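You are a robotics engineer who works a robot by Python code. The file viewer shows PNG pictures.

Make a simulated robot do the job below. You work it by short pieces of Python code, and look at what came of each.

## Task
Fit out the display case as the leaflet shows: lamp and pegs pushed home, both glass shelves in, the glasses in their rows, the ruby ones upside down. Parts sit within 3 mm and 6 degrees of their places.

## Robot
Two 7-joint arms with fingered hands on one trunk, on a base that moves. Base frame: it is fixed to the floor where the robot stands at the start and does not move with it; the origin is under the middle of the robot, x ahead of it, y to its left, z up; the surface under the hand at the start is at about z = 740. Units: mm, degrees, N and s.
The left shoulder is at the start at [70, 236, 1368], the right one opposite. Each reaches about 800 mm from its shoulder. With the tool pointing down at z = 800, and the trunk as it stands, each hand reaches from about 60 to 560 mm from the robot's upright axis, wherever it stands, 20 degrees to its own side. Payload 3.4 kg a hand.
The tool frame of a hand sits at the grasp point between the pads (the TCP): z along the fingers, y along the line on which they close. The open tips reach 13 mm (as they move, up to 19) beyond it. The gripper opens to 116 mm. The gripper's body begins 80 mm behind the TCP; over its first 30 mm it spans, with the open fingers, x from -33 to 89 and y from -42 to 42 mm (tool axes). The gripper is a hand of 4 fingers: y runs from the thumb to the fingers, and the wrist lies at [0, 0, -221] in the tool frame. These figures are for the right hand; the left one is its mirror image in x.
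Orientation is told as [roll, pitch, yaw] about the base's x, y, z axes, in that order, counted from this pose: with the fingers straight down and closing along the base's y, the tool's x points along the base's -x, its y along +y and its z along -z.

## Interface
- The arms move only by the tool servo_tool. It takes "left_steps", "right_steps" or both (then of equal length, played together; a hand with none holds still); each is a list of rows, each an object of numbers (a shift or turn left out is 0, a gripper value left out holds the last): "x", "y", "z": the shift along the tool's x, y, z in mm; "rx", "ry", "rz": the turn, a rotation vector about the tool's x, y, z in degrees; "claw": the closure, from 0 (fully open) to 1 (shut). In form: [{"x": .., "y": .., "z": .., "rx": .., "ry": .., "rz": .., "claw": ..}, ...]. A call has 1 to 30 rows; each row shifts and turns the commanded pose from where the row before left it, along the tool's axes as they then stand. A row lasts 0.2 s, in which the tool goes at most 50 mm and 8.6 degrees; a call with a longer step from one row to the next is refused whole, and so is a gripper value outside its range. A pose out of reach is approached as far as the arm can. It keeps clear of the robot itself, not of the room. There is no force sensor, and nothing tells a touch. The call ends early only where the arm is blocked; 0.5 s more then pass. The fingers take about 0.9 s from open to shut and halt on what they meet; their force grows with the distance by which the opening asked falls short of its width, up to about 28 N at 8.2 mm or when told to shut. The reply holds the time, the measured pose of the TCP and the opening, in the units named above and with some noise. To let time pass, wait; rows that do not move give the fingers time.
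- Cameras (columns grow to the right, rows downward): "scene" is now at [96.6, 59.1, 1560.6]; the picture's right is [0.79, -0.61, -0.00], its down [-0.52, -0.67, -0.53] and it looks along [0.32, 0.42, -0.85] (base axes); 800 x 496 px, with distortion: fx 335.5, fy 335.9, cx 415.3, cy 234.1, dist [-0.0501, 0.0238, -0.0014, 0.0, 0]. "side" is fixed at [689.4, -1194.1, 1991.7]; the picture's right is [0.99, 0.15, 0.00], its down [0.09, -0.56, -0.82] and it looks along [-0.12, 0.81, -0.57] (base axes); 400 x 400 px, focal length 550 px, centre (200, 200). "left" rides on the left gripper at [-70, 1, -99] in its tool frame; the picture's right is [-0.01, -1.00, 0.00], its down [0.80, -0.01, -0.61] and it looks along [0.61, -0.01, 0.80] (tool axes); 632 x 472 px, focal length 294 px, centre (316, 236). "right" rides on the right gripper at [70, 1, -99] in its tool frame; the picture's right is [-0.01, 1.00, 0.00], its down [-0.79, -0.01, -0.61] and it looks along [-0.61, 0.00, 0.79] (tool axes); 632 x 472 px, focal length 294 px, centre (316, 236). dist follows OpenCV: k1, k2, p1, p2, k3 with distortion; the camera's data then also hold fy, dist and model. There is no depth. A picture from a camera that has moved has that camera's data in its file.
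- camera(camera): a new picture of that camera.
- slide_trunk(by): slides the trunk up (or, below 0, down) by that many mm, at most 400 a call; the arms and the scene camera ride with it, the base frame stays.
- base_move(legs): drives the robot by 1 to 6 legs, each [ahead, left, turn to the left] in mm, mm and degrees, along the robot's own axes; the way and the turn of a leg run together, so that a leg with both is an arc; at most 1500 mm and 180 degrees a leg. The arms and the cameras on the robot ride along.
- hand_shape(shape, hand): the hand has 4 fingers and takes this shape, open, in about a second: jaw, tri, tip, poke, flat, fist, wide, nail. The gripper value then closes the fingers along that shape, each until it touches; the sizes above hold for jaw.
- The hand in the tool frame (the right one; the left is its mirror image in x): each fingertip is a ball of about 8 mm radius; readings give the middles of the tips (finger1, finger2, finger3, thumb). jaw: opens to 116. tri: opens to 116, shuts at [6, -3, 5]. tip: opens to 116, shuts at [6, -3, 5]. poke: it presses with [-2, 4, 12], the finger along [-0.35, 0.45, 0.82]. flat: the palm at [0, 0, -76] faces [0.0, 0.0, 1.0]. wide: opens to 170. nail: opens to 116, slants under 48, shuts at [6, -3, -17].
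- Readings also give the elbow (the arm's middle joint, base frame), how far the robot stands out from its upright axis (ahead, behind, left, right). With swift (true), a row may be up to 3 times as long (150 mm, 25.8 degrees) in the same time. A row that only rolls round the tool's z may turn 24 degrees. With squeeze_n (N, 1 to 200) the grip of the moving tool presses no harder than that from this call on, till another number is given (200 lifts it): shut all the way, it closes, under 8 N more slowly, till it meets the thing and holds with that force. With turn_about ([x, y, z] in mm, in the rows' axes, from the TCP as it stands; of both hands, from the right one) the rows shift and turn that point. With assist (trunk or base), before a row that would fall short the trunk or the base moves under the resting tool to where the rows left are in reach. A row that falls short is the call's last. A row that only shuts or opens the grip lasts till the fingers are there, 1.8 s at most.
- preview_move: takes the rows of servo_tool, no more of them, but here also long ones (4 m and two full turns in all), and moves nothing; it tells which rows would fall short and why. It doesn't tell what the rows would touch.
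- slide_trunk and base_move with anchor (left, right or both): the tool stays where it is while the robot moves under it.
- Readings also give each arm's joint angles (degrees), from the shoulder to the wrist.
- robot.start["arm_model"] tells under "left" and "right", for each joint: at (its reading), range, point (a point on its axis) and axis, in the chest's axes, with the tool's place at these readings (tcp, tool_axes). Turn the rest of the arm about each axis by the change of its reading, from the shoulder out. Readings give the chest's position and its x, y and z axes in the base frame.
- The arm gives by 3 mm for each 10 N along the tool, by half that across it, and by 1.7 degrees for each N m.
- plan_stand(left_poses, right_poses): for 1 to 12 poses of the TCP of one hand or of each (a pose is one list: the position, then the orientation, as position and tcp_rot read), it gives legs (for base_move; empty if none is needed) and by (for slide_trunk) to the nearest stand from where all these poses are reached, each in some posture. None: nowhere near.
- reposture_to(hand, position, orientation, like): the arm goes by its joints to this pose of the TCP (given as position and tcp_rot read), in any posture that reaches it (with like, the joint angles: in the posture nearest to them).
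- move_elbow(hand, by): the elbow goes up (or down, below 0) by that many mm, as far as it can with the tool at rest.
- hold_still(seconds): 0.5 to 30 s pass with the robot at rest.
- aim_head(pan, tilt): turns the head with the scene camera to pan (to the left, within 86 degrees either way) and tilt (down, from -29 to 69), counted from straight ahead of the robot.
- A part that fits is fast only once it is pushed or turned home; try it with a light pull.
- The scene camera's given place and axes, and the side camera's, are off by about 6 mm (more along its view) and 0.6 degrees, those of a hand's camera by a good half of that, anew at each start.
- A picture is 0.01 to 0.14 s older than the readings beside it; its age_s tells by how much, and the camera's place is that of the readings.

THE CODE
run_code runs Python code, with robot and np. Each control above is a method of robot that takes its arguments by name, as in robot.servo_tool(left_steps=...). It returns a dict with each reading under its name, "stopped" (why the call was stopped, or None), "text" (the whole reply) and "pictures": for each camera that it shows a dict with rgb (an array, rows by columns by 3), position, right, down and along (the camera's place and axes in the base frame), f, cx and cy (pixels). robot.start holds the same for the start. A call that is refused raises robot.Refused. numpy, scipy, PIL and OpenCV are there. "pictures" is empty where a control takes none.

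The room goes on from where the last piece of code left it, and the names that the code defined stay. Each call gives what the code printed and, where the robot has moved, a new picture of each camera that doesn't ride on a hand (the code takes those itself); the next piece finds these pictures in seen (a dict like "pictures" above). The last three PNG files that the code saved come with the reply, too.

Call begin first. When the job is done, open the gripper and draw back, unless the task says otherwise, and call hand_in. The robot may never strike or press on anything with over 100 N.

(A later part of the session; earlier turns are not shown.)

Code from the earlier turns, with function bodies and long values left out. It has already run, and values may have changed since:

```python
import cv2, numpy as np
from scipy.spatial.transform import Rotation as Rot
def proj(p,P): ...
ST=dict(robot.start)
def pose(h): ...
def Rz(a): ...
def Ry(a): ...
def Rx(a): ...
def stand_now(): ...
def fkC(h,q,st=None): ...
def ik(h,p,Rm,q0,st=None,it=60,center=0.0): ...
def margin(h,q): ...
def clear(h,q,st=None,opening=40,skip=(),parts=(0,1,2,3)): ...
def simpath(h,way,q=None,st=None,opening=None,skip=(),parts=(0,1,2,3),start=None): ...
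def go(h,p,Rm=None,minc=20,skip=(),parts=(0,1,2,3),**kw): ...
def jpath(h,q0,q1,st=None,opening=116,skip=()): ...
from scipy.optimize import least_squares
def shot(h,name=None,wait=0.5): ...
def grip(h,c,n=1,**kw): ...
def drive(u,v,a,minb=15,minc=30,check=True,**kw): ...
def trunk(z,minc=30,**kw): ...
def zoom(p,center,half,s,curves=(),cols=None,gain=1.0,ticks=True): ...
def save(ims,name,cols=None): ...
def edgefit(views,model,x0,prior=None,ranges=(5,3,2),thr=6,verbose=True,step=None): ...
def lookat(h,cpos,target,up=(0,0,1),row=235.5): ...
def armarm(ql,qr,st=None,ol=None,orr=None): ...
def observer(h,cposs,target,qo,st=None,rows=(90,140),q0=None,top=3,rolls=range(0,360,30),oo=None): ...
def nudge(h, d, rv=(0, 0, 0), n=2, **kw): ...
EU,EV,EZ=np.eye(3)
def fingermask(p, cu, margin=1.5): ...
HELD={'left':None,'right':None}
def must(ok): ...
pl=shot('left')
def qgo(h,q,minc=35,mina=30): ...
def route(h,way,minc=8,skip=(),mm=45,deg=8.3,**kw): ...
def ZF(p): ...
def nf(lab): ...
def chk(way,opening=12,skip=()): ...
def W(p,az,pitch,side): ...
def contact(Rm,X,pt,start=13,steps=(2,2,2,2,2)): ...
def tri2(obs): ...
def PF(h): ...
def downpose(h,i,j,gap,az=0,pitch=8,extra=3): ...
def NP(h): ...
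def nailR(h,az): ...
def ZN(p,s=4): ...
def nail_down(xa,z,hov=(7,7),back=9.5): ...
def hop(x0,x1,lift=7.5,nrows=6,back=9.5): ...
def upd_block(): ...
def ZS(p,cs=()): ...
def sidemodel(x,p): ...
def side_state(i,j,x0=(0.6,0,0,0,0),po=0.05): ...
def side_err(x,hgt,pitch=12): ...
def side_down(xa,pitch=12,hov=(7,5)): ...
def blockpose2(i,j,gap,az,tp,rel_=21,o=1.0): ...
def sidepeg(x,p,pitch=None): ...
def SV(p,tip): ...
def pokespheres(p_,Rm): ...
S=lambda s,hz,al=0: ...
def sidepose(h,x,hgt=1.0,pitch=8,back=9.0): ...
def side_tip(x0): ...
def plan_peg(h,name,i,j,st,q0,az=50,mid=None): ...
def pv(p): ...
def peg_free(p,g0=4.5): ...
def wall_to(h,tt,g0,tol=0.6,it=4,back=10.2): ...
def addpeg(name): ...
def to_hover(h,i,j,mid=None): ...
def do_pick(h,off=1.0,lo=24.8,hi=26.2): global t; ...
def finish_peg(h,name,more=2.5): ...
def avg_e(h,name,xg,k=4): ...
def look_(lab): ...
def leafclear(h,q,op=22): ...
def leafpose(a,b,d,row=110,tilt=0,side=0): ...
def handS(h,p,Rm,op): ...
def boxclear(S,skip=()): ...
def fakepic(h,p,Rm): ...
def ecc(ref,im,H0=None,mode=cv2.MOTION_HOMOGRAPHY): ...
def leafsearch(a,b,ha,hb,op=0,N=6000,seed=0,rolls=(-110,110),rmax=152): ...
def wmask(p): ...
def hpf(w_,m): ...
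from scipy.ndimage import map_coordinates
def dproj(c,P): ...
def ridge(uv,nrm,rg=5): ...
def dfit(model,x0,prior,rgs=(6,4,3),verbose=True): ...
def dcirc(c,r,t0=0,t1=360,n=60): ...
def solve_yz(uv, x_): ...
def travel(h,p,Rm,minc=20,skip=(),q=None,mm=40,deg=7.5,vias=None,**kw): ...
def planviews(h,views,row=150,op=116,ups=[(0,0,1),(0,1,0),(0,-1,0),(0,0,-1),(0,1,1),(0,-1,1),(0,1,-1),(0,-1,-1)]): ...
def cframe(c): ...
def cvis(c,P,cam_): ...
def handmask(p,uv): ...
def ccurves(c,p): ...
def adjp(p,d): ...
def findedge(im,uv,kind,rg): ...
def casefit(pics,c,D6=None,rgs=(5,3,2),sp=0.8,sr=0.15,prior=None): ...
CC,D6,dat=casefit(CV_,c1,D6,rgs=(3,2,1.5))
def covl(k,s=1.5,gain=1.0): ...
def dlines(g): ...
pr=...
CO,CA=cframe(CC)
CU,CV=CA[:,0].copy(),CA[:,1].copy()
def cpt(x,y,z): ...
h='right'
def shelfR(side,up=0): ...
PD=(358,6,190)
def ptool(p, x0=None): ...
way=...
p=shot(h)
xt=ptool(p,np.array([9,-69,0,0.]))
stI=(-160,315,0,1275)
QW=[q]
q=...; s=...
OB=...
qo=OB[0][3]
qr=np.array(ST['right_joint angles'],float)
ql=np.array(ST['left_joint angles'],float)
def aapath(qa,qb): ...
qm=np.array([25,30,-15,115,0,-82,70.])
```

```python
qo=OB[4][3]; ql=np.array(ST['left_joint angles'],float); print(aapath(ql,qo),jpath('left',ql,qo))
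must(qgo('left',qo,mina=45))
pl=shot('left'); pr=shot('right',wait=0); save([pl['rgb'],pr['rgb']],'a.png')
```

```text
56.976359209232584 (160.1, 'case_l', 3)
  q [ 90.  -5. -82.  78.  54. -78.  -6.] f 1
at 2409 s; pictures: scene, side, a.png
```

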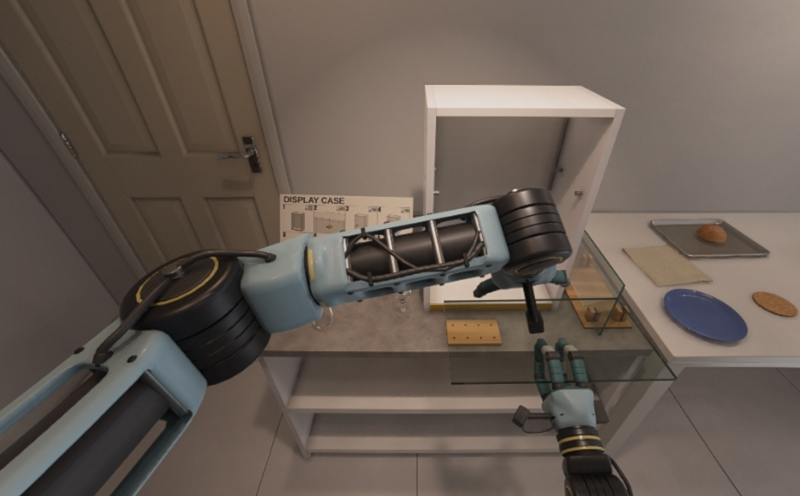

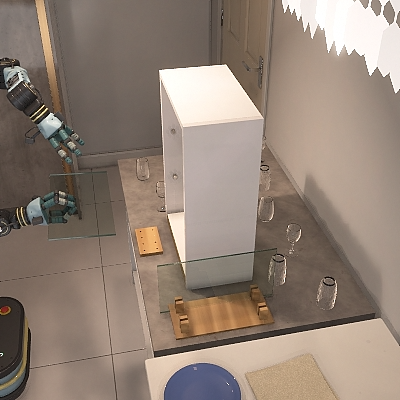

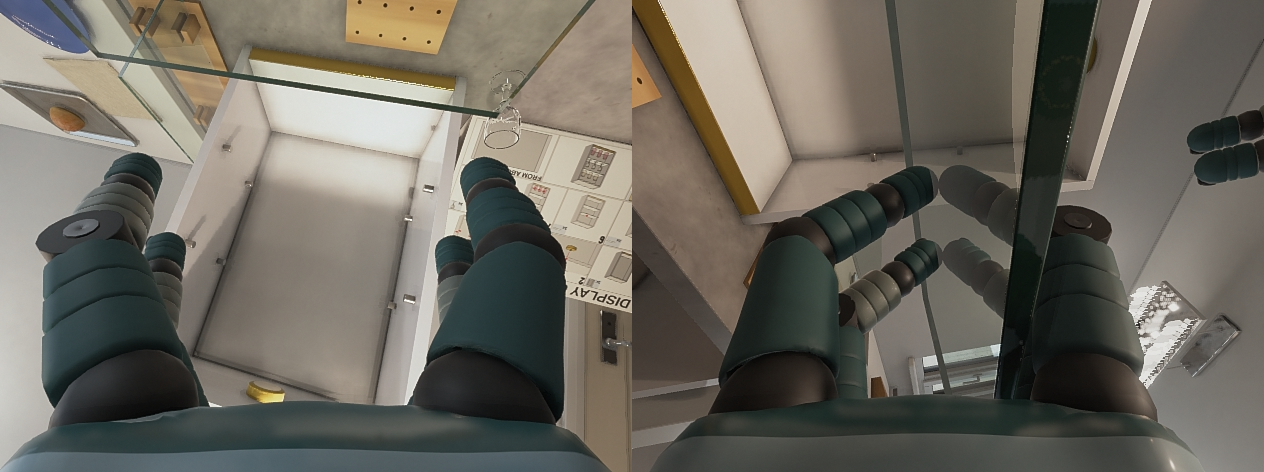

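```python
def hp_pose(x,tcp,Rt,dims=None):
    # x: lateral, y at the pinch, near edge z, droop, roll, yaw (tool frame)
    dims=dims or PD; Rl=Rx(x[3])@Rz(x[4])@Ry(x[5]); c=np.array([0,x[1],2.0])+Rl@np.array([x[0],0,x[2]-2.0+dims[2]/2]); return tcp+Rt@c,Rt@Rl
def pedges(c,A,dims,p):
    hx=np.array(dims)/2; out=[]; t=np.linspace(-0.96,0.96,41)[:,None]; rel_=A.T@(p['position']-c)
    for i,j in((0,2),(2,0)):
        for s in(-1,1):
            for k in(-1,1):
                cu=c+t*hx[i]*A[:,i]+s*hx[j]*A[:,j]+k*hx[1]*A[:,1]; m=fingermask(p,cu,3)
                if p.get('other') is not None:
                    S=p['other']; D_=cu-p['position']; L_=np.linalg.norm(D_,axis=1); D_=D_/L_[:,None]; Cc=S[:,:3]-p['position']; tt=np.minimum(D_@Cc.T,L_[:,None]); m&=(np.sqrt(np.maximum((Cc**2).sum(1)[None]-2*tt*(D_@Cc.T)+tt*tt,0))>S[:,3]).all(1)
                m&=cvis(CC,cu,p['position']); out.append((cu,m))
    return out
def both():
    pl=shot('left'); pr=shot('right',wait=0); pl['other']=handS('right',pr['tcp'],pr['R'],6); return pl,pr
pl0,pr0=both(); poseL=pose('left')
pp,Rm=lookat('left',pl0['position']+[-25,-30,40],pr0['tcp']+[20,0,0],-pl0['down'],100)
ok,c,q,mm=simpath('left',[(pp,Rm)]); print(ok,c,mm,armarm(q,qr)); must(ok and armarm(q,qr)>25); must(go('left',pp,Rm,quiet=True)); pl,pr=both()
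pl['tcpR'],pr['tcpR'],pl0['tcpR'],pr0['tcpR']=(pr['tcp'],pr['R']),(pr['tcp'],pr['R']),(pr0['tcp'],pr0['R']),(pr0['tcp'],pr0['R'])
def hpm(x,p):
    d=(x[6],x[8],x[7]) if len(x)>6 else PD; return pedges(*hp_pose(x,*p['tcpR'],d),d,p)
xh=edgefit([pr,pl,pl0],hpm,[0,-0.5,-70,8.3,1.2,0,358,186,6],prior=[3,2,3,2,1,1,4,6,1],ranges=(7,4,2,2))
save([zoom(pl,(316,130),(316,130),1.5,[c_[m_] for c_,m_ in hpm(xh,pl) if m_.any()],ticks=False),zoom(pr,(340,200),(150,200),1.5,[c_[m_] for c_,m_ in hpm(xh,pr) if m_.any()],ticks=False,gain=1.5)],'a.png')
```

```text
True (284.6, 'case_l', 3) 7.6861811401307865 96.82455586250907
edgefit [ -2.92  -1.13 -66.36  12.68  -0.15   0.78 362.08 184.57   0.01] n 393 med 0.24 inl 0.76
at 2412 s; pictures: scene, side, a.png
```

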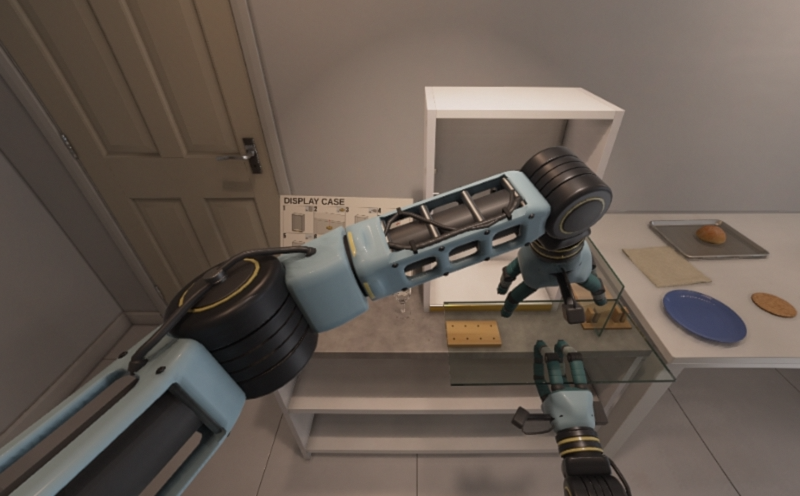

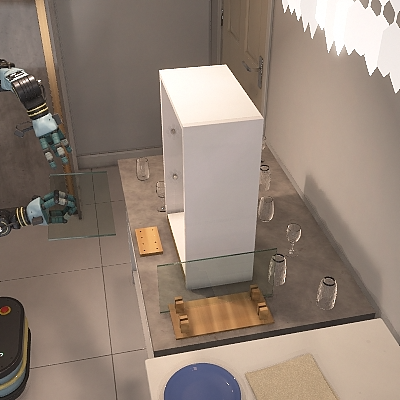

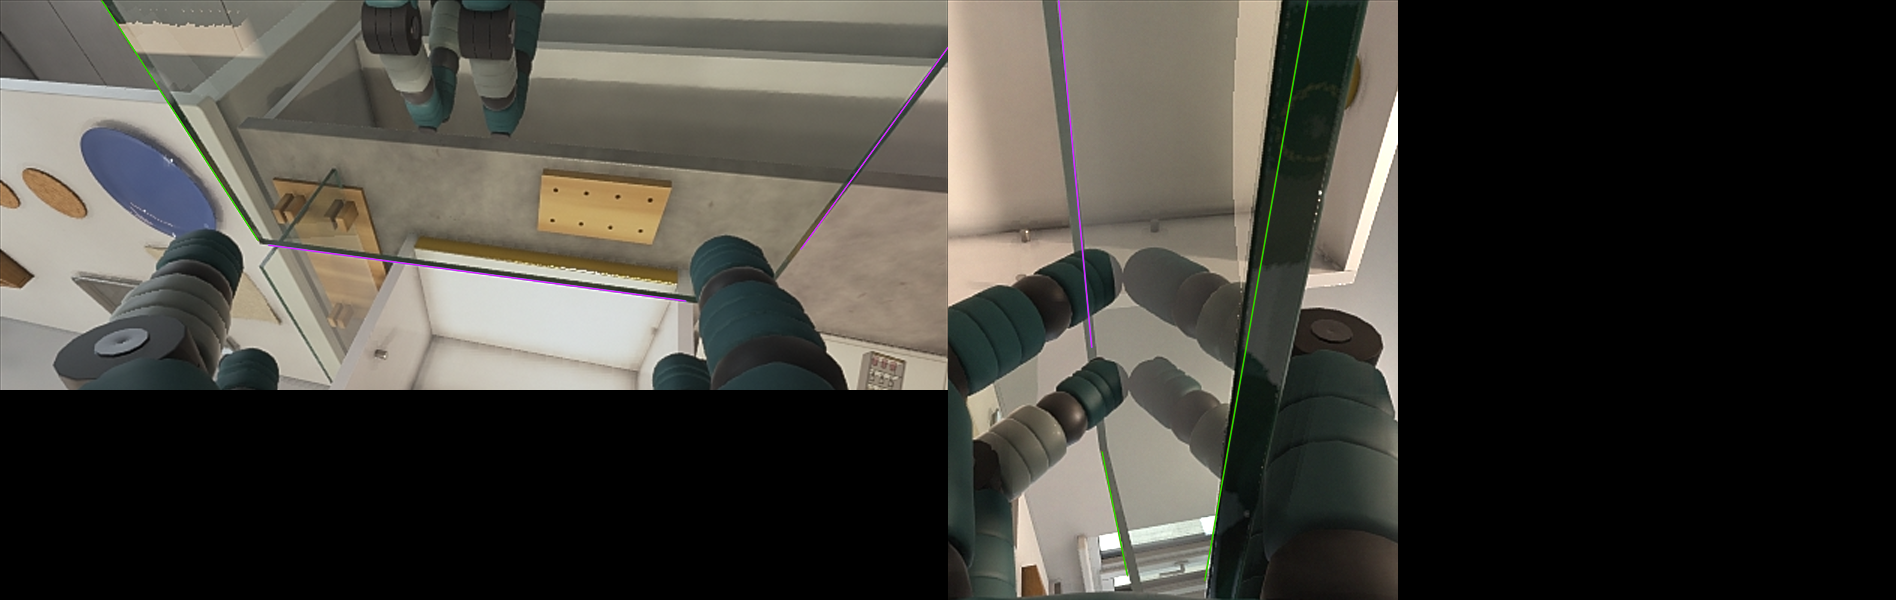

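```python
def bands(c,A,dims,p):
    E=pedges(c,A,dims,p); return [(E[2*k][0],E[2*k+1][0],E[2*k][1]&E[2*k+1][1]) for k in range(4)]
def bandfind(g,p,b,rg):
    a_,b_,m=b; ua,ub=proj(p,a_),proj(p,b_); uv=(ua+ub)/2; t_=np.gradient(uv,axis=0); t_/=np.linalg.norm(t_,axis=1)[:,None]+1e-9; nr=np.c_[-t_[:,1],t_[:,0]]
    w=np.abs(((ua-ub)*nr).sum(1)); m=m&(uv[:,0]>6)&(uv[:,0]<626)&(uv[:,1]>4)&(uv[:,1]<465); ss=np.arange(-rg,rg+.01,0.25); ea=np.zeros((len(uv),2)); eb=ea.copy(); ok=m.copy()
    def f(o): 
        return sum(map_coordinates(g,[(uv[:,1,None]+o*nr[:,1,None]+a*t_[:,1,None]),(uv[:,0,None]+o*nr[:,0,None]+a*t_[:,0,None])],order=1,mode='nearest') for a in(-2,0,2))/3
    hw=np.maximum(w,2.0)[:,None]/2; S_=ss[None]; dl=np.minimum(1.0,hw)
    gl=f(S_-hw-1.0)-f(S_-hw+dl); gr=f(S_+hw+1.0)-f(S_+hw-dl); r=np.arange(len(uv))
    wide=w>12; sc=np.minimum(gl,gr)+0.5*(gl+gr); k=sc.argmax(1); kl=np.where(wide,gl.argmax(1),k); kr=np.where(wide,gr.argmax(1),k)
    okl=ok&(gl[r,kl]>0.06)&(kl>0)&(kl<len(ss)-1); okr=ok&(gr[r,kr]>0.06)&(kr>0)&(kr<len(ss)-1)
    okl=np.where(wide,okl,okl&okr); okr=np.where(wide,okr,okl&okr)
    sg=np.sign(((ua-ub)*nr).sum(1)); sa=np.where(sg>0,ss[kr],ss[kl]); sb=np.where(sg>0,ss[kl],ss[kr]); oa=np.where(sg>0,okr,okl); ob=np.where(sg>0,okl,okr)
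    return (ua+sa[:,None]*nr,oa,ub+sb[:,None]*nr,ob,nr,np.where(wide,0.3,1.0))
def bandfit(pics,model,x0,prior,rgs=(8,4,2),verbose=True):
    x=np.array(x0,float); x0=x.copy(); G=[np.log(cv2.GaussianBlur(p['rgb'].astype(np.float32).mean(2),(0,0),0.4)+10) for p in pics]
    for rg in rgs:
        dat=[[bandfind(g,p,b,rg*(2.5 if (p['h']=='right' and k==0) else 1)) for k,b in enumerate(model(x,p))] for p,g in zip(pics,G)]
        def res(x):
            r=[]
            for p,dd in zip(pics,dat):
                for (a_,b_,m),(ea,oa,eb,ob,nr,w) in zip(model(x,p,False),dd): r+=[(((proj(p,a_)-ea)*nr).sum(1)*w)[oa],(((proj(p,b_)-eb)*nr).sum(1)*w)[ob]]
            return np.concatenate(r)
        x=x0+least_squares(lambda d:np.r_[res(x0+d)*0.5,d/np.array(prior)],x-x0,loss='cauchy',f_scale=0.5 if rg>2 else 0.25,diff_step=1e-4 if False else None).x
    r=res(x)
    if verbose: print('bandfit',x,'n',[[int(d[1].sum()) for d in dd] for dd in dat],'med',np.median(np.abs(r)).round(2))
    return x
def pbands(c,A,dims,p,mask=True):
    if mask: return bands(c,A,dims,p)
    hx=np.array(dims)/2; t=np.linspace(-0.96,0.96,41)[:,None]
    return [(c+t*hx[i]*A[:,i]+s*hx[j]*A[:,j]-hx[1]*A[:,1],c+t*hx[i]*A[:,i]+s*hx[j]*A[:,j]+hx[1]*A[:,1],None) for i,j in((0,2),(2,0)) for s in(-1,1)]
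def hpb(x,p,mask=True):
    d=(x[6],x[8],x[7]) if len(x)>6 else PD; return pbands(*hp_pose(x,*p['tcpR'],d),d,p,mask)
xh=bandfit([pr,pl,pl0],hpb,[-1,-0.8,-68,11,0.5,0.3,359,186,6],[3,2,3,2,1,1,4,6,.3])
def bview(p,model,x,c=(316,130),hf=(316,130),s=1.5,gain=1): return zoom(p,c,hf,s,[k[m_] for a_,b_,m_ in model(x,p) for k in(a_,b_) if m_.any()],ticks=False,gain=gain)
save([bview(pl,hpb,xh),bview(pr,hpb,xh,(340,200),(150,200),1.5,1.5)],'a.png')
```

```text
bandfit [  1.62  -0.69 -68.87  13.9   -1.2   -0.54 356.7  186.42   5.89] n [[5, 10, 22, 0], [0, 37, 30, 20], [0, 41, 10, 17]] med 0.05
at 2412 s; pictures: a.png
```

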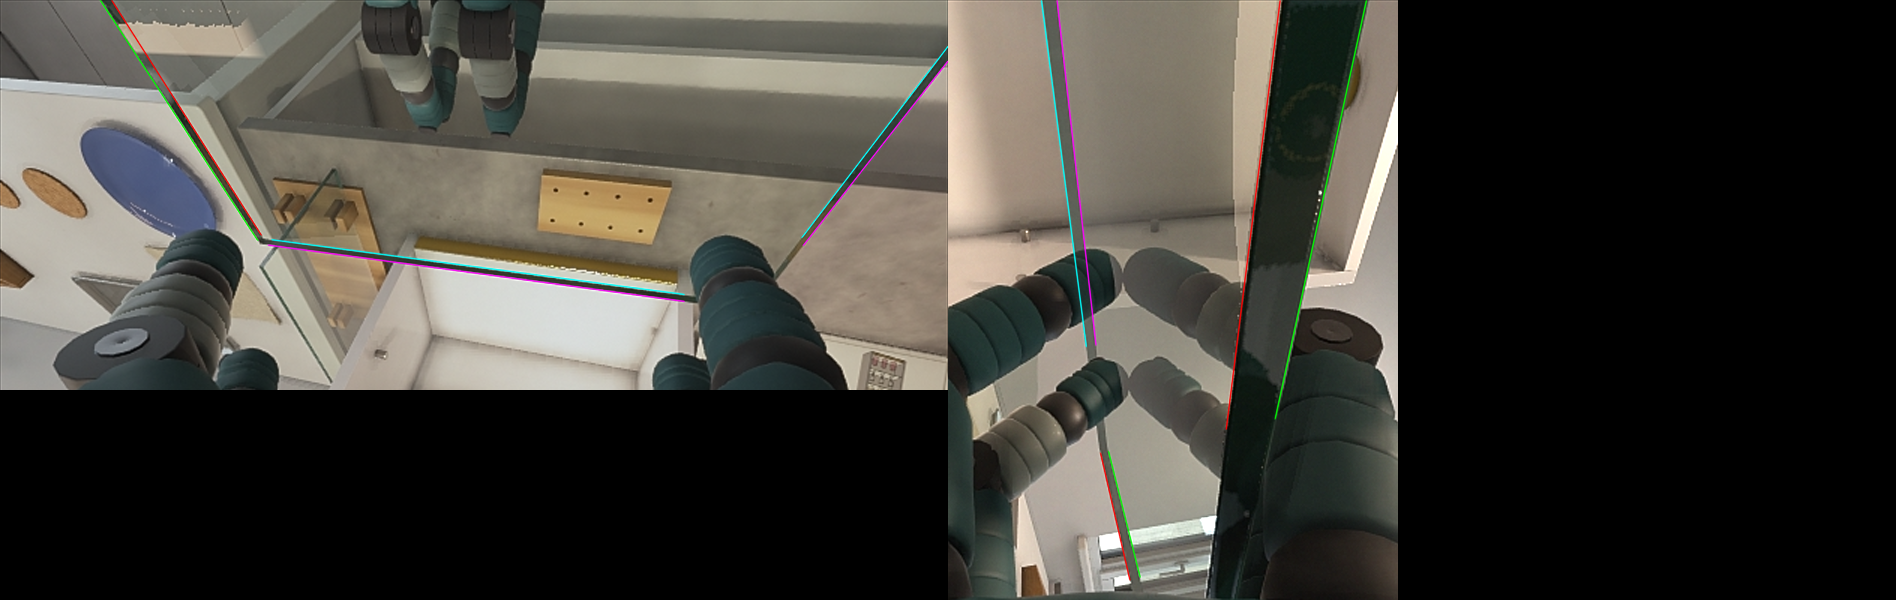

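```python
PD=(359,6,185.5); xh=xh[:6]
def pane_sph(x):
    c,A=hp_pose(x,np.zeros(3),np.eye(3)); return np.array([(*(c+a*176*A[:,0]+b*89*A[:,2]),4) for a in np.linspace(-1,1,19) for b in(-1,1)]+[(*(c+a*176*A[:,0]+b*89*A[:,2]),4) for a in(-1,1) for b in np.linspace(-1,1,10)])
HELD['right']=pane_sph(xh)
def shelf_tool(xh,x_,z,y_=0):
    # tool pose that puts the pane's centre at case (x_,y_,z), level and square
    c,A=hp_pose(xh,np.zeros(3),np.eye(3)); Rt=shelfR(1,0)@A.T; return cpt(x_,y_,z)-Rt@c,Rt
ZS1,ZS2=CC[14]+6+3,CC[15]+6+3; print(ZS1,ZS2)
pp,Rm=shelf_tool(xh,-130,ZS1+25); d=np.array([stI[0]-stand_now()[0],stI[1]-stand_now()[1],0])
must(go('right',pp-d,Rm,mm=20,deg=4,minc=20)); must(go('left',*poseL,quiet=True))
must(drive(*stI[:3],minc=15)); pl,pr=both(); pl['tcpR']=pr['tcpR']=(pr['tcp'],pr['R'])
xh=bandfit([pr,pl],hpb,xh,[3,1,2,2,1,1]); save([bview(pl,hpb,xh,(316,200),(316,200)),bview(pr,hpb,xh,(340,200),(150,200),1.5,1.5)],'a.png')
```

```text
946.4017159944387 1126.8777922587592
right at [ 52.59  91.46 970.7 ] err [ 2.73 -0.38  0.9 ] [-0.2   0.09 -0.03] open 10.4
left at [ 144.87  154.27 1144.9 ] err [ 2.85 -1.52  0.4 ] [-0.32 -0.03  0.27] open 116.1
base [-162.5   316.17    0.1 ]
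bandfit [  1.16  -0.33 -67.52  14.36  -1.08  -0.68] n [[5, 11, 22, 0], [0, 8, 0, 1]] med 0.03
at 2419 s; pictures: scene, side, a.png
```

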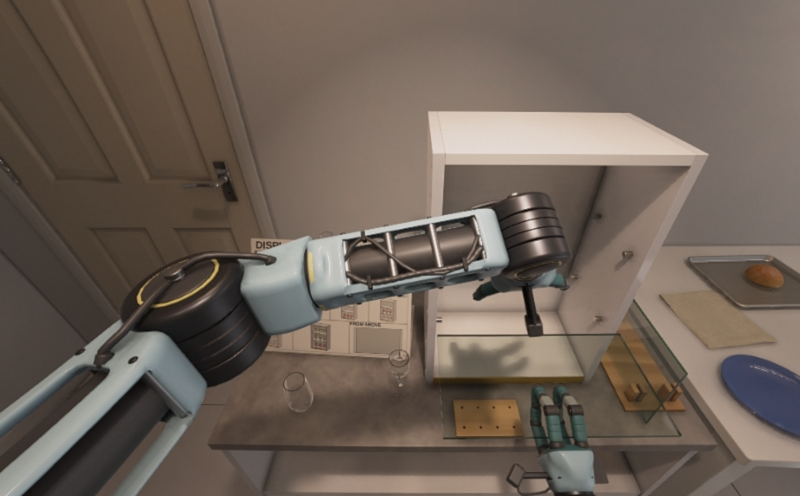

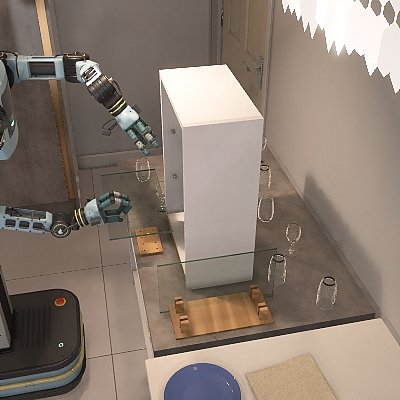

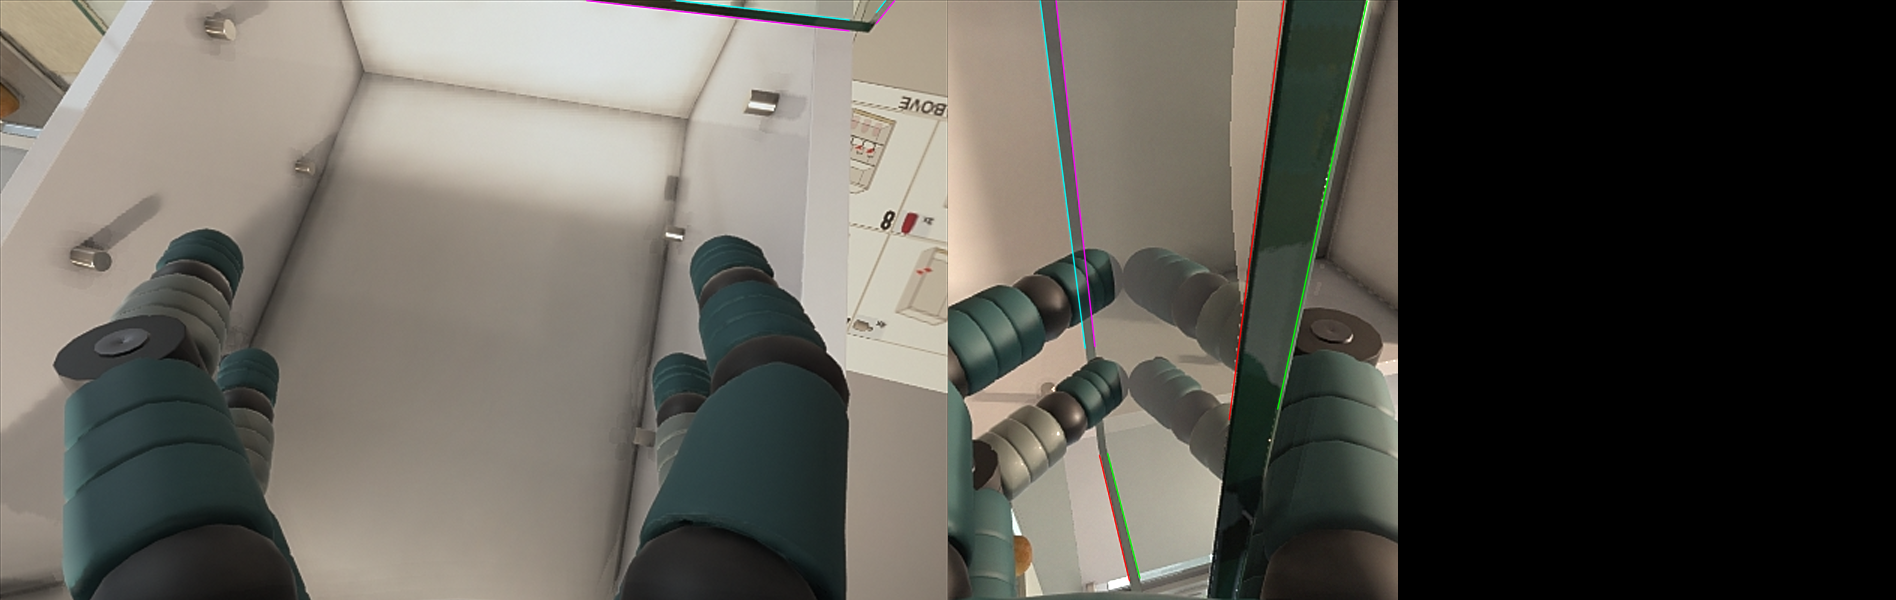

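```python
def fixview(p,c=None,sp=1.0,sr=0.2,rgs=(4,2,1.5)):
    # correct this picture's pose against the case's edges
    c=CC if c is None else c; d=np.zeros(6); im=cv2.GaussianBlur(p['rgb'].astype(np.float32),(0,0),0.5)
    for rg in rgs:
        q=adjp(p,d); dd=[]; Ls=ccurves(c,q)
        for cu,kind,nm in Ls:
            front=(cu-q['position'])@q['along']>30; uv=proj(q,cu); m=front&cvis(c,cu,q['position'])&fingermask(p,cu,3)&(uv[:,0]>4)&(uv[:,0]<627)&(uv[:,1]>4)
            if p.get('other') is not None and m.any():
                S=p['other']; D_=cu-p['position']; L_=np.linalg.norm(D_,axis=1); D_=D_/L_[:,None]; Cc=S[:,:3]-p['position']; tt=np.minimum(D_@Cc.T,L_[:,None]); m&=(np.sqrt(np.maximum((Cc**2).sum(1)[None]-2*tt*(D_@Cc.T)+tt*tt,0))>S[:,3]+4).all(1)
            if m.sum()<3: continue
            ok,e,nr=findedge(im,np.clip(np.where(front[:,None],uv,0),-2000,2000),kind,rg); ok&=m
            if ok.sum()>1: dd.append((cu[ok],e[ok],nr[ok],np.full(ok.sum(),0.6 if kind=='p' or nm[:2] in('bv','rs','br') else 1)))
        if not dd: return p
        P,E,N_,W_=[np.concatenate([a[k] for a in dd]) for k in range(4)]
        f=lambda d:((proj(adjp(p,d),P)-E)*N_).sum(1)*W_
        d=least_squares(lambda d:np.r_[f(d)*0.7,d/np.r_[[sp]*3,[sr]*3]],d,loss='cauchy',f_scale=0.4).x
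    q=dict(p); q.update(adjp(p,d)); Rr=Rot.from_rotvec(np.radians(d[3:])).as_matrix(); q['tcp']=q['position']+Rr@(p['tcp']-p['position']); q['R']=Rr@p['R']; q['fix']=(d,len(P),float(np.median(np.abs(f(d))))); return q
def wpose(x): # x: case x,y, z, yaw, pitch (far edge down +), roll (left side up +)
    return cpt(*x[:3]),CA@Rz(x[3])@Ry(x[4])@Rx(x[5])@np.array([[0,0,1],[1,0,0],[0,1,0.]])
def wpar(c,A):
    Rl=CA.T@A@np.array([[0,0,1],[1,0,0],[0,1,0.]]).T; e=Rot.from_matrix(Rl).as_euler('ZYX',degrees=True); return np.r_[(c-CO)@CA,e]
def wpb(x,p,mask=True):
    d=(x[6],6,PD[2]) if len(x)>6 else PD; return pbands(*wpose(x),d,p,mask)
def shelf_state(draw=True):
    global xh,pl,pr
    pl,pr=both(); pl=fixview(pl); pr['tcpR']=(pr['tcp'],pr['R'])
    xh=bandfit([pr],hpb,xh,[.01,1,2,2,1,.5],rgs=(4,2),verbose=False); x0=wpar(*hp_pose(xh,pr['tcp'],pr['R']))
    x=bandfit([pl],wpb,np.r_[x0,PD[0]],[2,3,1,.7,.5,.4,2],rgs=(6,3,2),verbose=False)
    hw=CC[3]-x[6]/2; sw=np.radians(x[3])*PD[2]/2
    print('hand',x0,'\nseen',x,'gaps L near/far %.1f %.1f R %.1f %.1f'%(hw-x[1]+sw,hw-x[1]-sw,hw+x[1]-sw,hw+x[1]+sw),'fix',pl['fix'],'xh',xh)
    if draw: save([bview(pl,wpb,x,(316,130),(316,130),2.5)],'a.png')
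    return x
def aimleft(cp,tg,row=75):
    p=shot('left',wait=0); pp,Rm=lookat('left',np.array(cp,float),tg,-CU*0-EZ,row); ok,c,q,mm=simpath('left',[(pp,Rm)]); aa=armarm(q,np.array(ST['right_joint angles'],float)); print(ok,c,mm,aa)
    must(ok and aa>35); must(go('left',pp,Rm,quiet=True))
aimleft((262,140,1205),cpt(10,0,965)); x=shelf_state()
```

```text
False (73.6, 'case_l', 3) 1.0 148.17833620060125
Traceback (most recent call last):
  File "code357", line 36, in <module>
    aimleft((262,140,1205),cpt(10,0,965)); x=shelf_state()
    ~~~~~~~^^^^^^^^^^^^^^^^^^^^^^^^^^^^^^
  File "code357", line 35, in aimleft
    must(ok and aa>35); must(go('left',pp,Rm,quiet=True))
    ~~~~^^^^^^^^^^^^^^
  File "code97", line 4, in must
    if not ok: raise Abort('step not done')
               ^^^^^^^^^^^^^^^^^^^^^^^^^^^^
Abort: step not done
at 2419 s; pictures: none, as the robot has not moved
```

```python
def find_obs(zs,N=250,seed=0,xs=(-30,60,190),top=4,box=((230,330),(90,230),(200,300))):
    rs=np.random.RandomState(seed); out=[]; q0=np.array(ST['left_joint angles'],float); qr=np.array(ST['right_joint angles'],float)
    pts=np.array([cpt(x_,y_,zs) for x_ in xs for y_ in(-180,180)]); dummy=shot('left',wait=0)
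    for k in range(N):
        cp=np.array([rs.uniform(*box[0]),rs.uniform(*box[1]),zs+rs.uniform(*box[2])]); ro=np.radians(rs.uniform(-30,30)); tg=cpt(rs.uniform(0,80),0,zs)
        pp,Rm=lookat('left',cp,tg,-EZ*np.cos(ro)+CV*np.sin(ro),rs.uniform(60,110)); f=fakepic('left',pp,Rm); f.update(h='left',tips=dummy['tips'],tcp=pp,R=Rm)
        uv=proj(f,pts); v=fingermask(f,pts,3)&(uv[:,0]>8)&(uv[:,0]<624)&(uv[:,1]>5)
        if v.sum()<len(pts)-1: continue
        q,ok=ik('left',pp,Rm,q0)
        if not ok or margin('left',q)<5: continue
        c=clear('left',q,None,116)[0]; aa=armarm(q,qr)
        if c<25 or aa<50: continue
        out.append((v.sum()*30-0.3*np.linalg.norm(cp-cpt(60,0,zs))-0.1*np.abs(q-q0).max(),pp,Rm,q,np.round(cp),v.sum(),c,round(aa)))
    out.sort(key=lambda o:-o[0])
    for o in out[:top]: print(np.round(o[3]),o[4:])
    return out
OB=find_obs(955,N=500)
for o in OB[:5]:
    if simpath('left',[(o[1],o[2])])[0] and go('left',o[1],o[2],quiet=True): break
x=shelf_state()
```

```text
[ 92. -11. -76.  63.  67. -82. -20.] (array([ 268.,  168., 1222.]), np.int64(6), 67.4, 153)
[ 87.  -7. -77.  62.  65. -73. -23.] (array([ 307.,  185., 1187.]), np.int64(5), 41.4, 113)
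[ 91. -14. -88.  65.  58. -76. -31.] (array([ 270.,  168., 1157.]), np.int64(5), 89.8, 105)
[ 91. -13. -79.  50.  74. -73. -52.] (array([ 319.,  197., 1186.]), np.int64(5), 52.5, 125)
hand [-130.43    2.69  972.63   -0.03    0.29    0.09] 
seen [-127.89    3.2   972.54    0.11    0.31    0.12  358.67] gaps L near/far 0.5 0.2 R 6.6 6.9 fix (array([ 0.25, -1.16,  1.37,  0.01, -0.  , -0.01]), 376, 0.23784074098650604) xh [  1.16  -0.34 -67.59  14.39  -1.08  -0.66]
at 2421 s; pictures: scene, side, a.png
```

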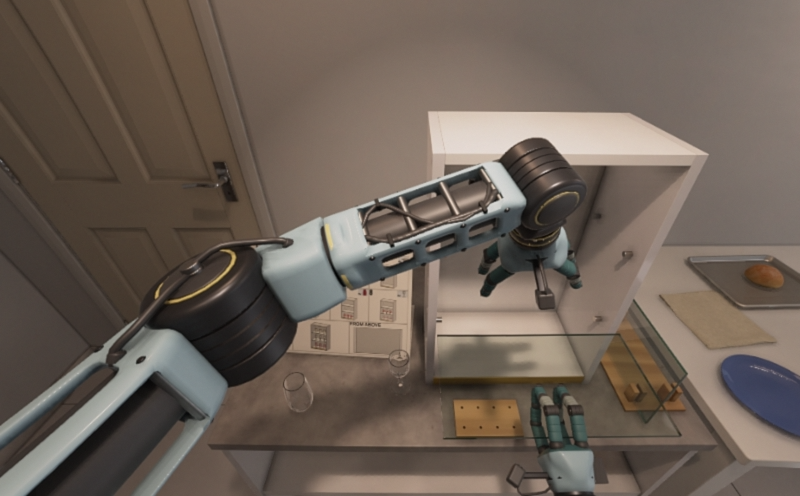

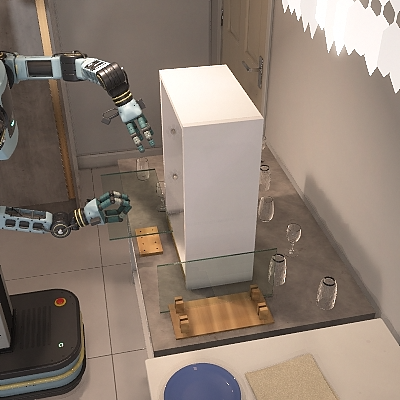

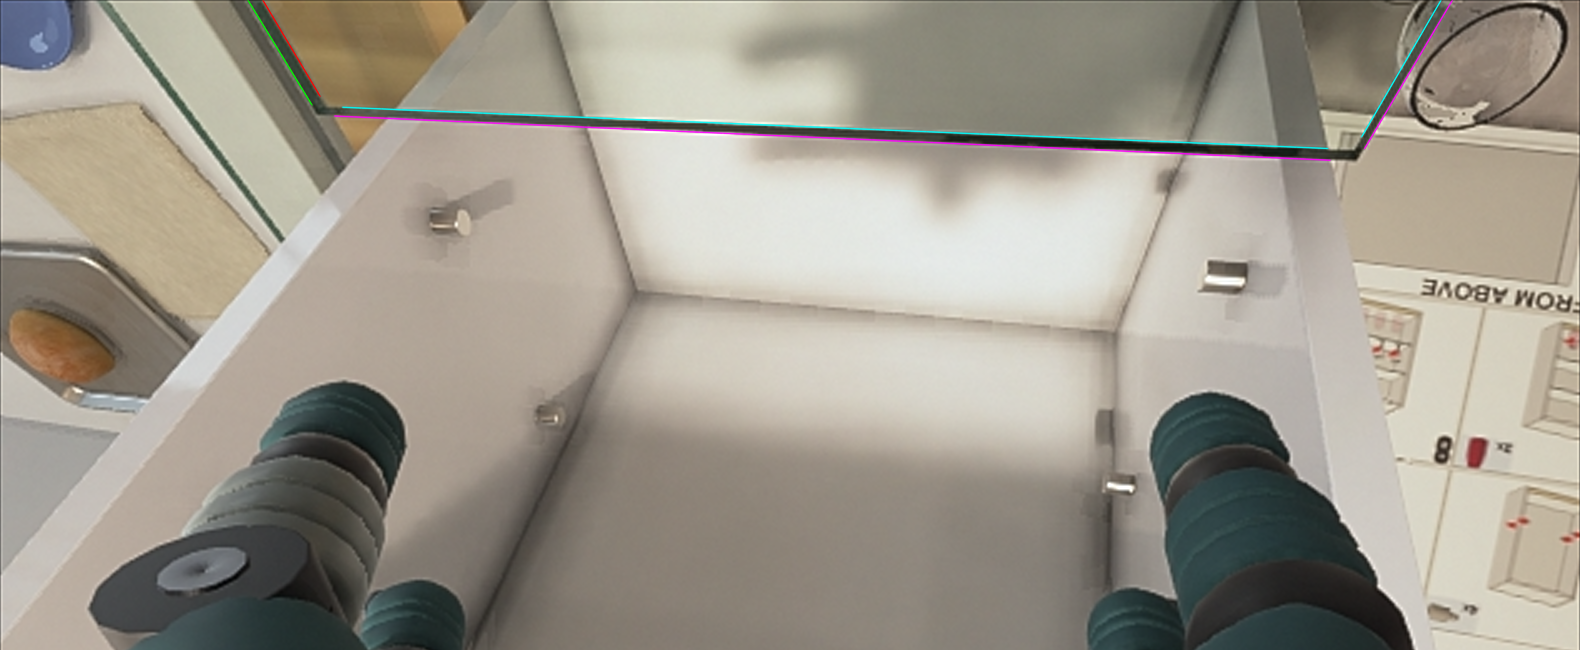

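```python
def shelf_step(x,xt_,zt_,n=None,g=1.0,mm=10):
    d=CA@np.array([xt_-x[0],-g*x[1],zt_-x[2]]); rv=-g*(CA@np.array([x[5],x[4],x[3]]))*(np.abs([x[5],x[4],x[3]])>[0.25,0.35,0.15])
    # turn about the pane's centre
    c,_=wpose(x); d=d+np.cross(np.radians(rv),pose('right')[0]-c)
    return nudge('right',d,rv,n=n or max(2,int(np.linalg.norm(d)/mm)+1))
shelf_step(x,-101,ZS1+14); x=shelf_state()
```

```text
hand [-103.83   -0.69  959.84    0.09    0.53    0.19] 
seen [-100.38   -0.99  959.92    0.11    0.51    0.16  359.19] gaps L near/far 4.5 4.1 R 2.1 2.5 fix (array([ 0.32, -1.11,  1.36,  0.01, -0.01, -0.02]), 372, 0.24946384240957337) xh [  1.16  -0.41 -67.69  14.58  -1.05  -0.63]
at 2422 s; pictures: scene, side, a.png
```

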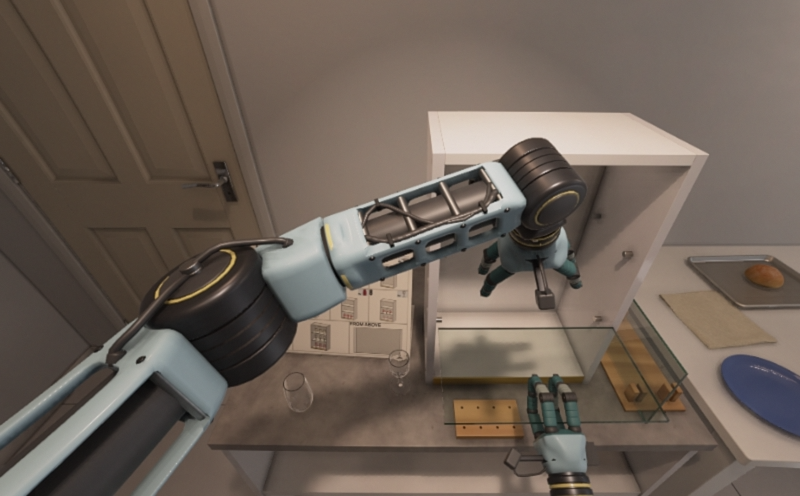

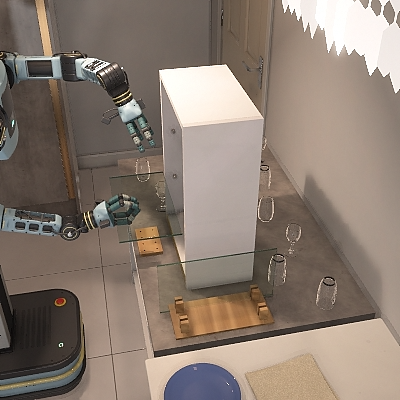

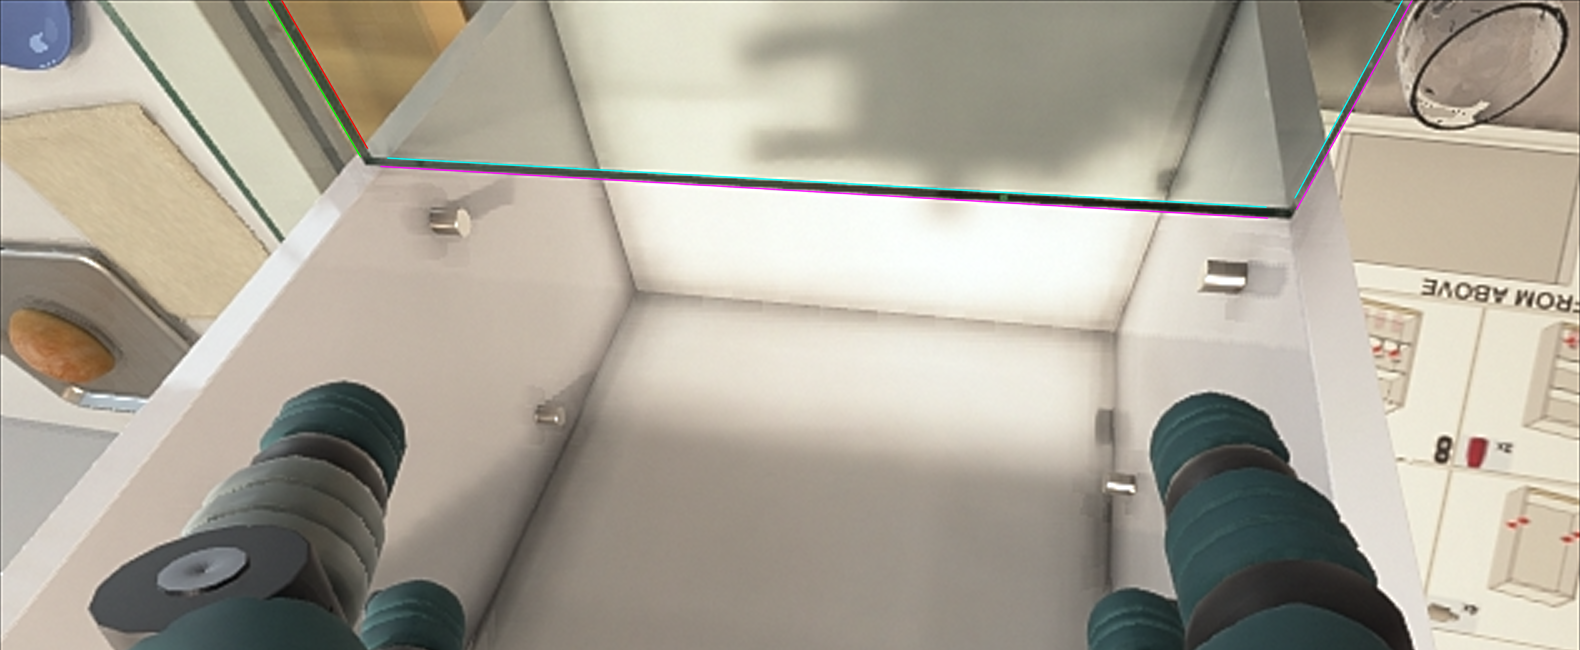

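```python
import inspect, time
shelf_step(x,-70,ZS1+14); x=shelf_state()
shelf_step(x,-25,ZS1+14); x=shelf_state()
```

```text
hand [-72.64   0.2  962.13   0.06   0.05   0.17] 
seen [-70.39   0.4  962.08   0.06   0.06   0.14 357.91] gaps L near/far 3.7 3.5 R 4.3 4.4 fix (array([ 0.16, -1.05,  0.74, -0.01, -0.04, -0.02]), 368, 0.24836674730496944) xh [  1.16  -0.45 -67.75  14.62  -1.08  -0.6 ]
hand [-27.68   1.71 959.08   0.14   0.05   0.39] 
seen [-24.5    1.53 959.02   0.12   0.11   0.35 358.39] gaps L near/far 2.4 2.0 R 5.0 5.4 fix (array([ 0.39, -1.18,  1.42, -0.02,  0.04,  0.  ]), 374, 0.24465040660581205) xh [  1.16  -0.5  -67.97  14.62  -0.89  -0.54]
at 2426 s; pictures: scene, side, a.png
```

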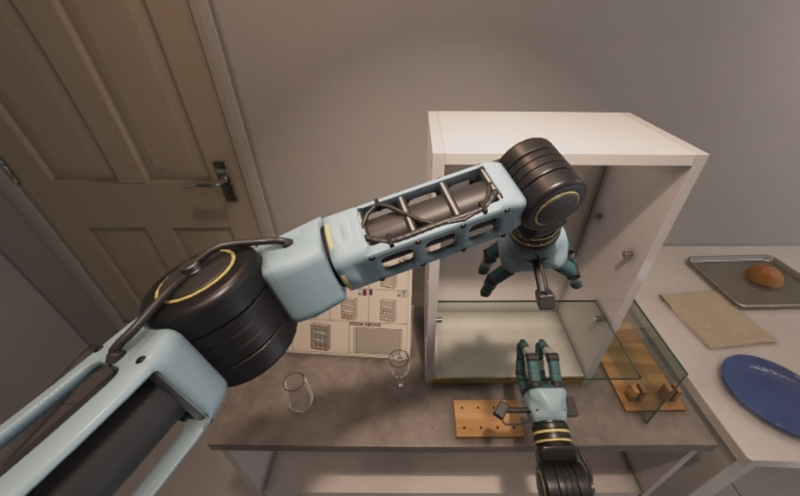

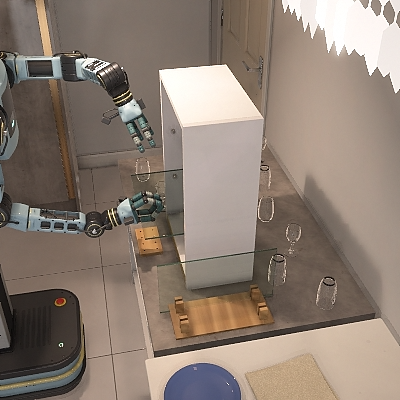

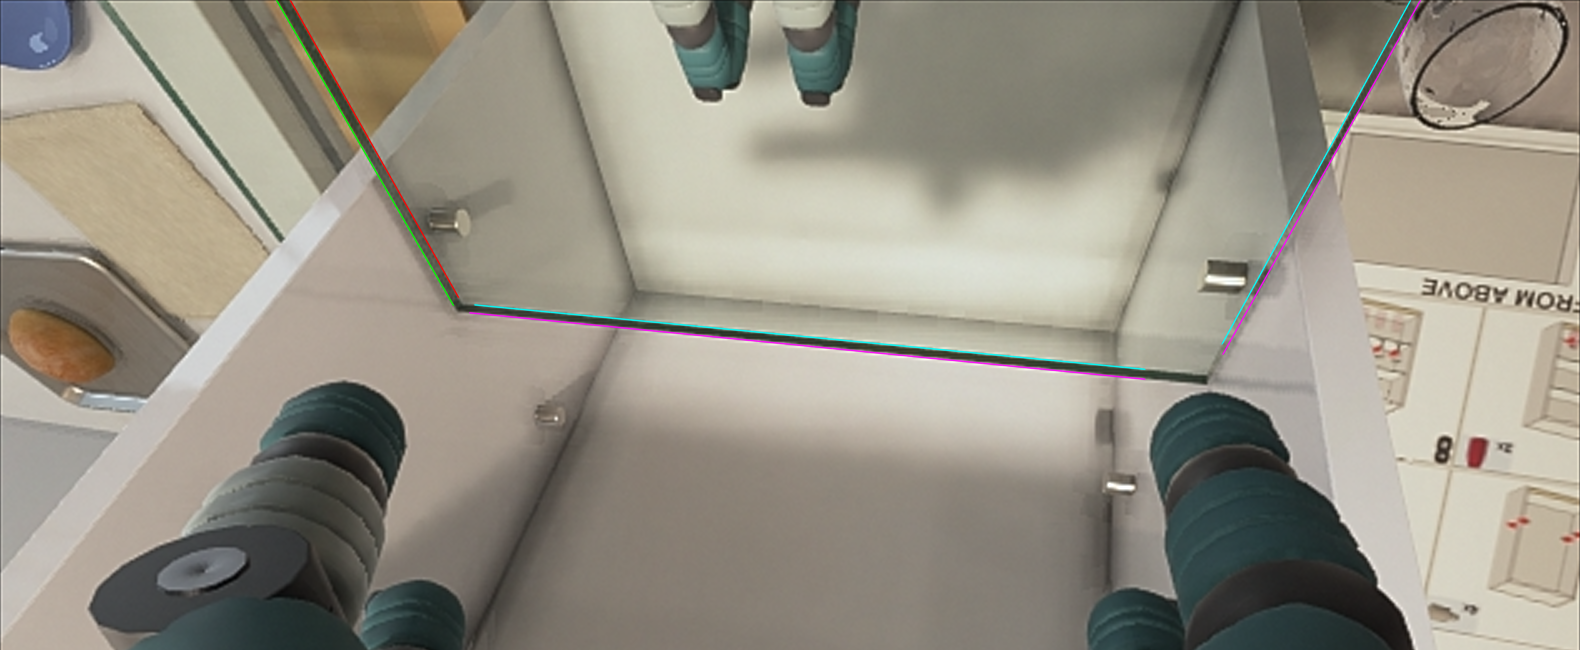

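```python
shelf_step(x,25,ZS1+14); x=shelf_state()
if abs(x[1])<2.5 and abs(x[3])<0.6:
    shelf_step(x,70,ZS1+13); x=shelf_state()
print(armarm(np.array(ST['left_joint angles'],float),np.array(ST['right_joint angles'],float)))
```

```text
hand [ 22.67   0.64 958.9    0.21   0.09  -0.  ] 
seen [ 26.09   0.75 958.98  -0.     0.13  -0.21 359.19] gaps L near/far 2.6 2.6 R 4.1 4.1 fix (array([ 0.35, -1.13,  1.51,  0.03,  0.01, -0.06]), 375, 0.23361443815260324) xh [  1.16  -0.58 -68.02  14.63  -0.85  -0.47]
hand [ 65.98  -0.88 960.57   0.25   0.16   0.06] 
seen [ 61.29   0.31 965.91   0.27   0.03   0.02 351.19] gaps L near/far 7.4 6.6 R 7.2 8.1 fix (array([ 0.46, -1.36,  1.62,  0.03, -0.  , -0.01]), 355, 0.23001520033500095) xh [  1.16  -0.6  -67.98  14.7   -0.78  -0.42]
169.78474077741774
at 2431 s; pictures: scene, side, a.png
```

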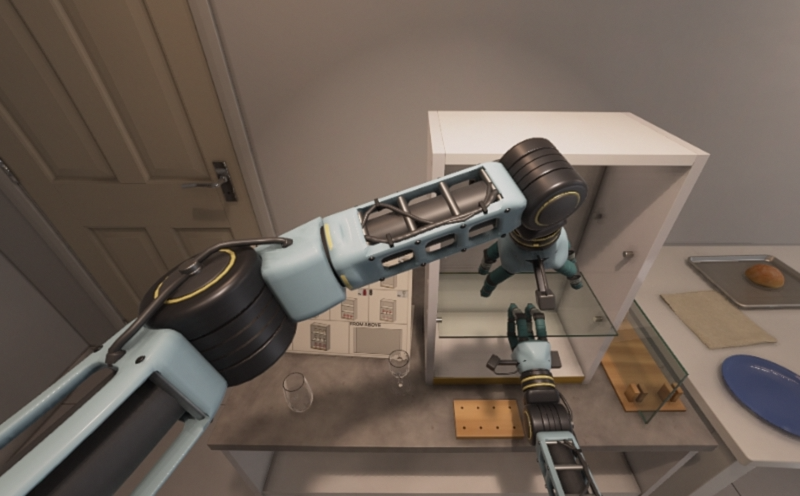

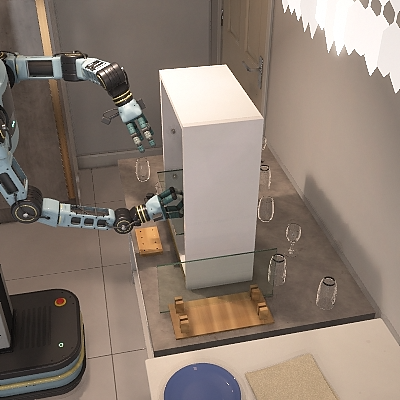

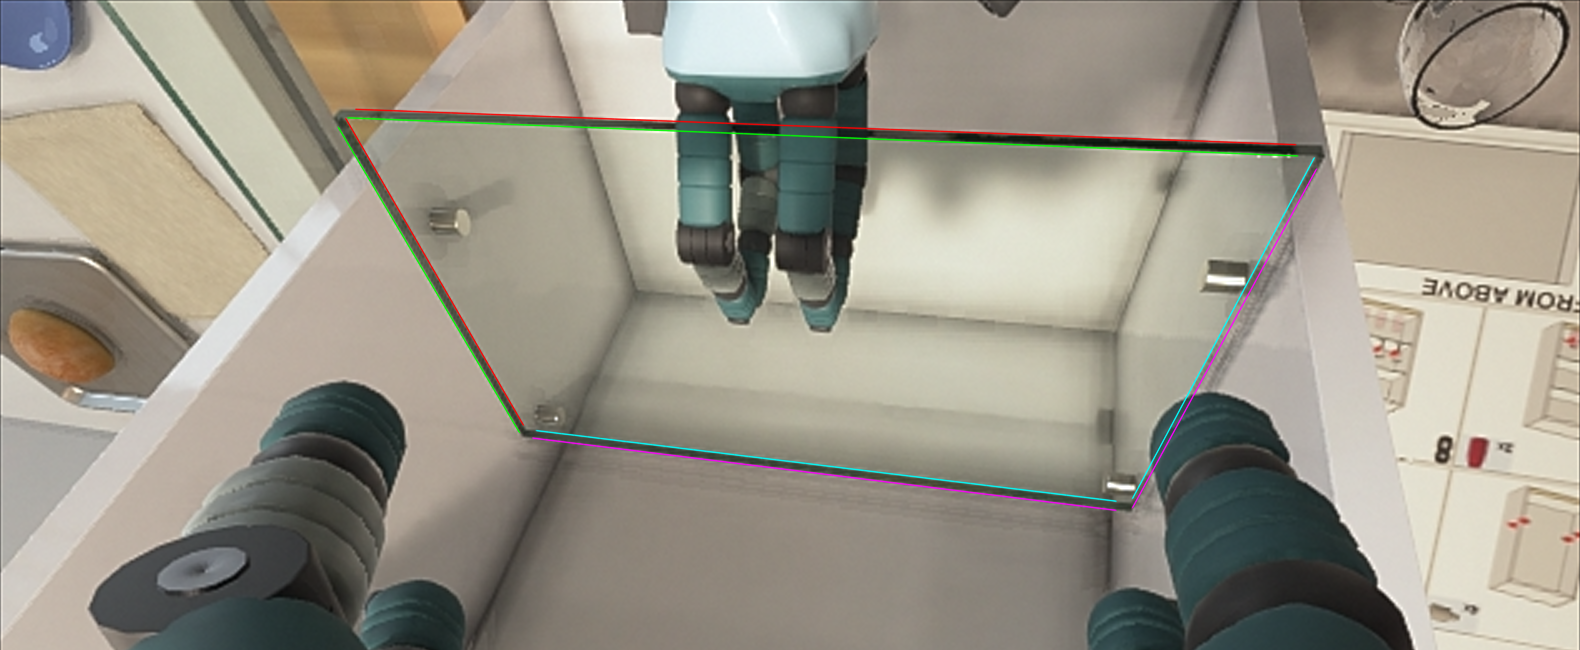

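```python
def wpb2(x,p,mask=True): return pbands(*wpose(x),(x[6],6,x[7]),p,mask)
for z in (958,960.5,963):
    xx=bandfit([pl],wpb2,np.r_[68,0,z,0.2,0.1,0,358,189],[4,3,.01,.7,.5,.4,6,6],rgs=(6,3,2)); print('near',xx[0]-xx[7]/2,'far',xx[0]+xx[7]/2)
ps=shot('scene',wait=0)
print(CC)
```

```text
bandfit [ 68.61  -1.98 958.     0.26   0.05  -0.01 361.88 191.34] n [[37, 41, 41, 17]] med 0.01
near -27.064686859275014 far 164.27756659486602
bandfit [ 66.34  -1.24 960.5    0.25   0.08  -0.01 358.46 189.66] n [[37, 41, 41, 17]] med 0.01
near -28.49195490533255 far 161.1685294463527
bandfit [ 64.05  -0.53 963.     0.26   0.07  -0.01 355.11 187.87] n [[37, 41, 41, 17]] med 0.01
near -29.879592865076845 far 157.98889255056343
Traceback (most recent call last):
  File "code364", line 4, in <module>
    ps=shot('scene',wait=0)
  File "code23", line 10, in shot
    p=cam(h,name); a,b=pose(h); M=np.column_stack([p['right'],p['down'],p['along']]); U,_,Vt=np.linalg.svd(M); M=U@Vt
                       ~~~~^^^
  File "code6", line 23, in pose
    return toC(ST[h+'_position']), RC.T@rpy2R(ST[h+'_tcp_rot'])
               ~~^^^^^^^^^^^^^^^
KeyError: 'scene_position'
at 2431 s; pictures: none, as the robot has not moved
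```

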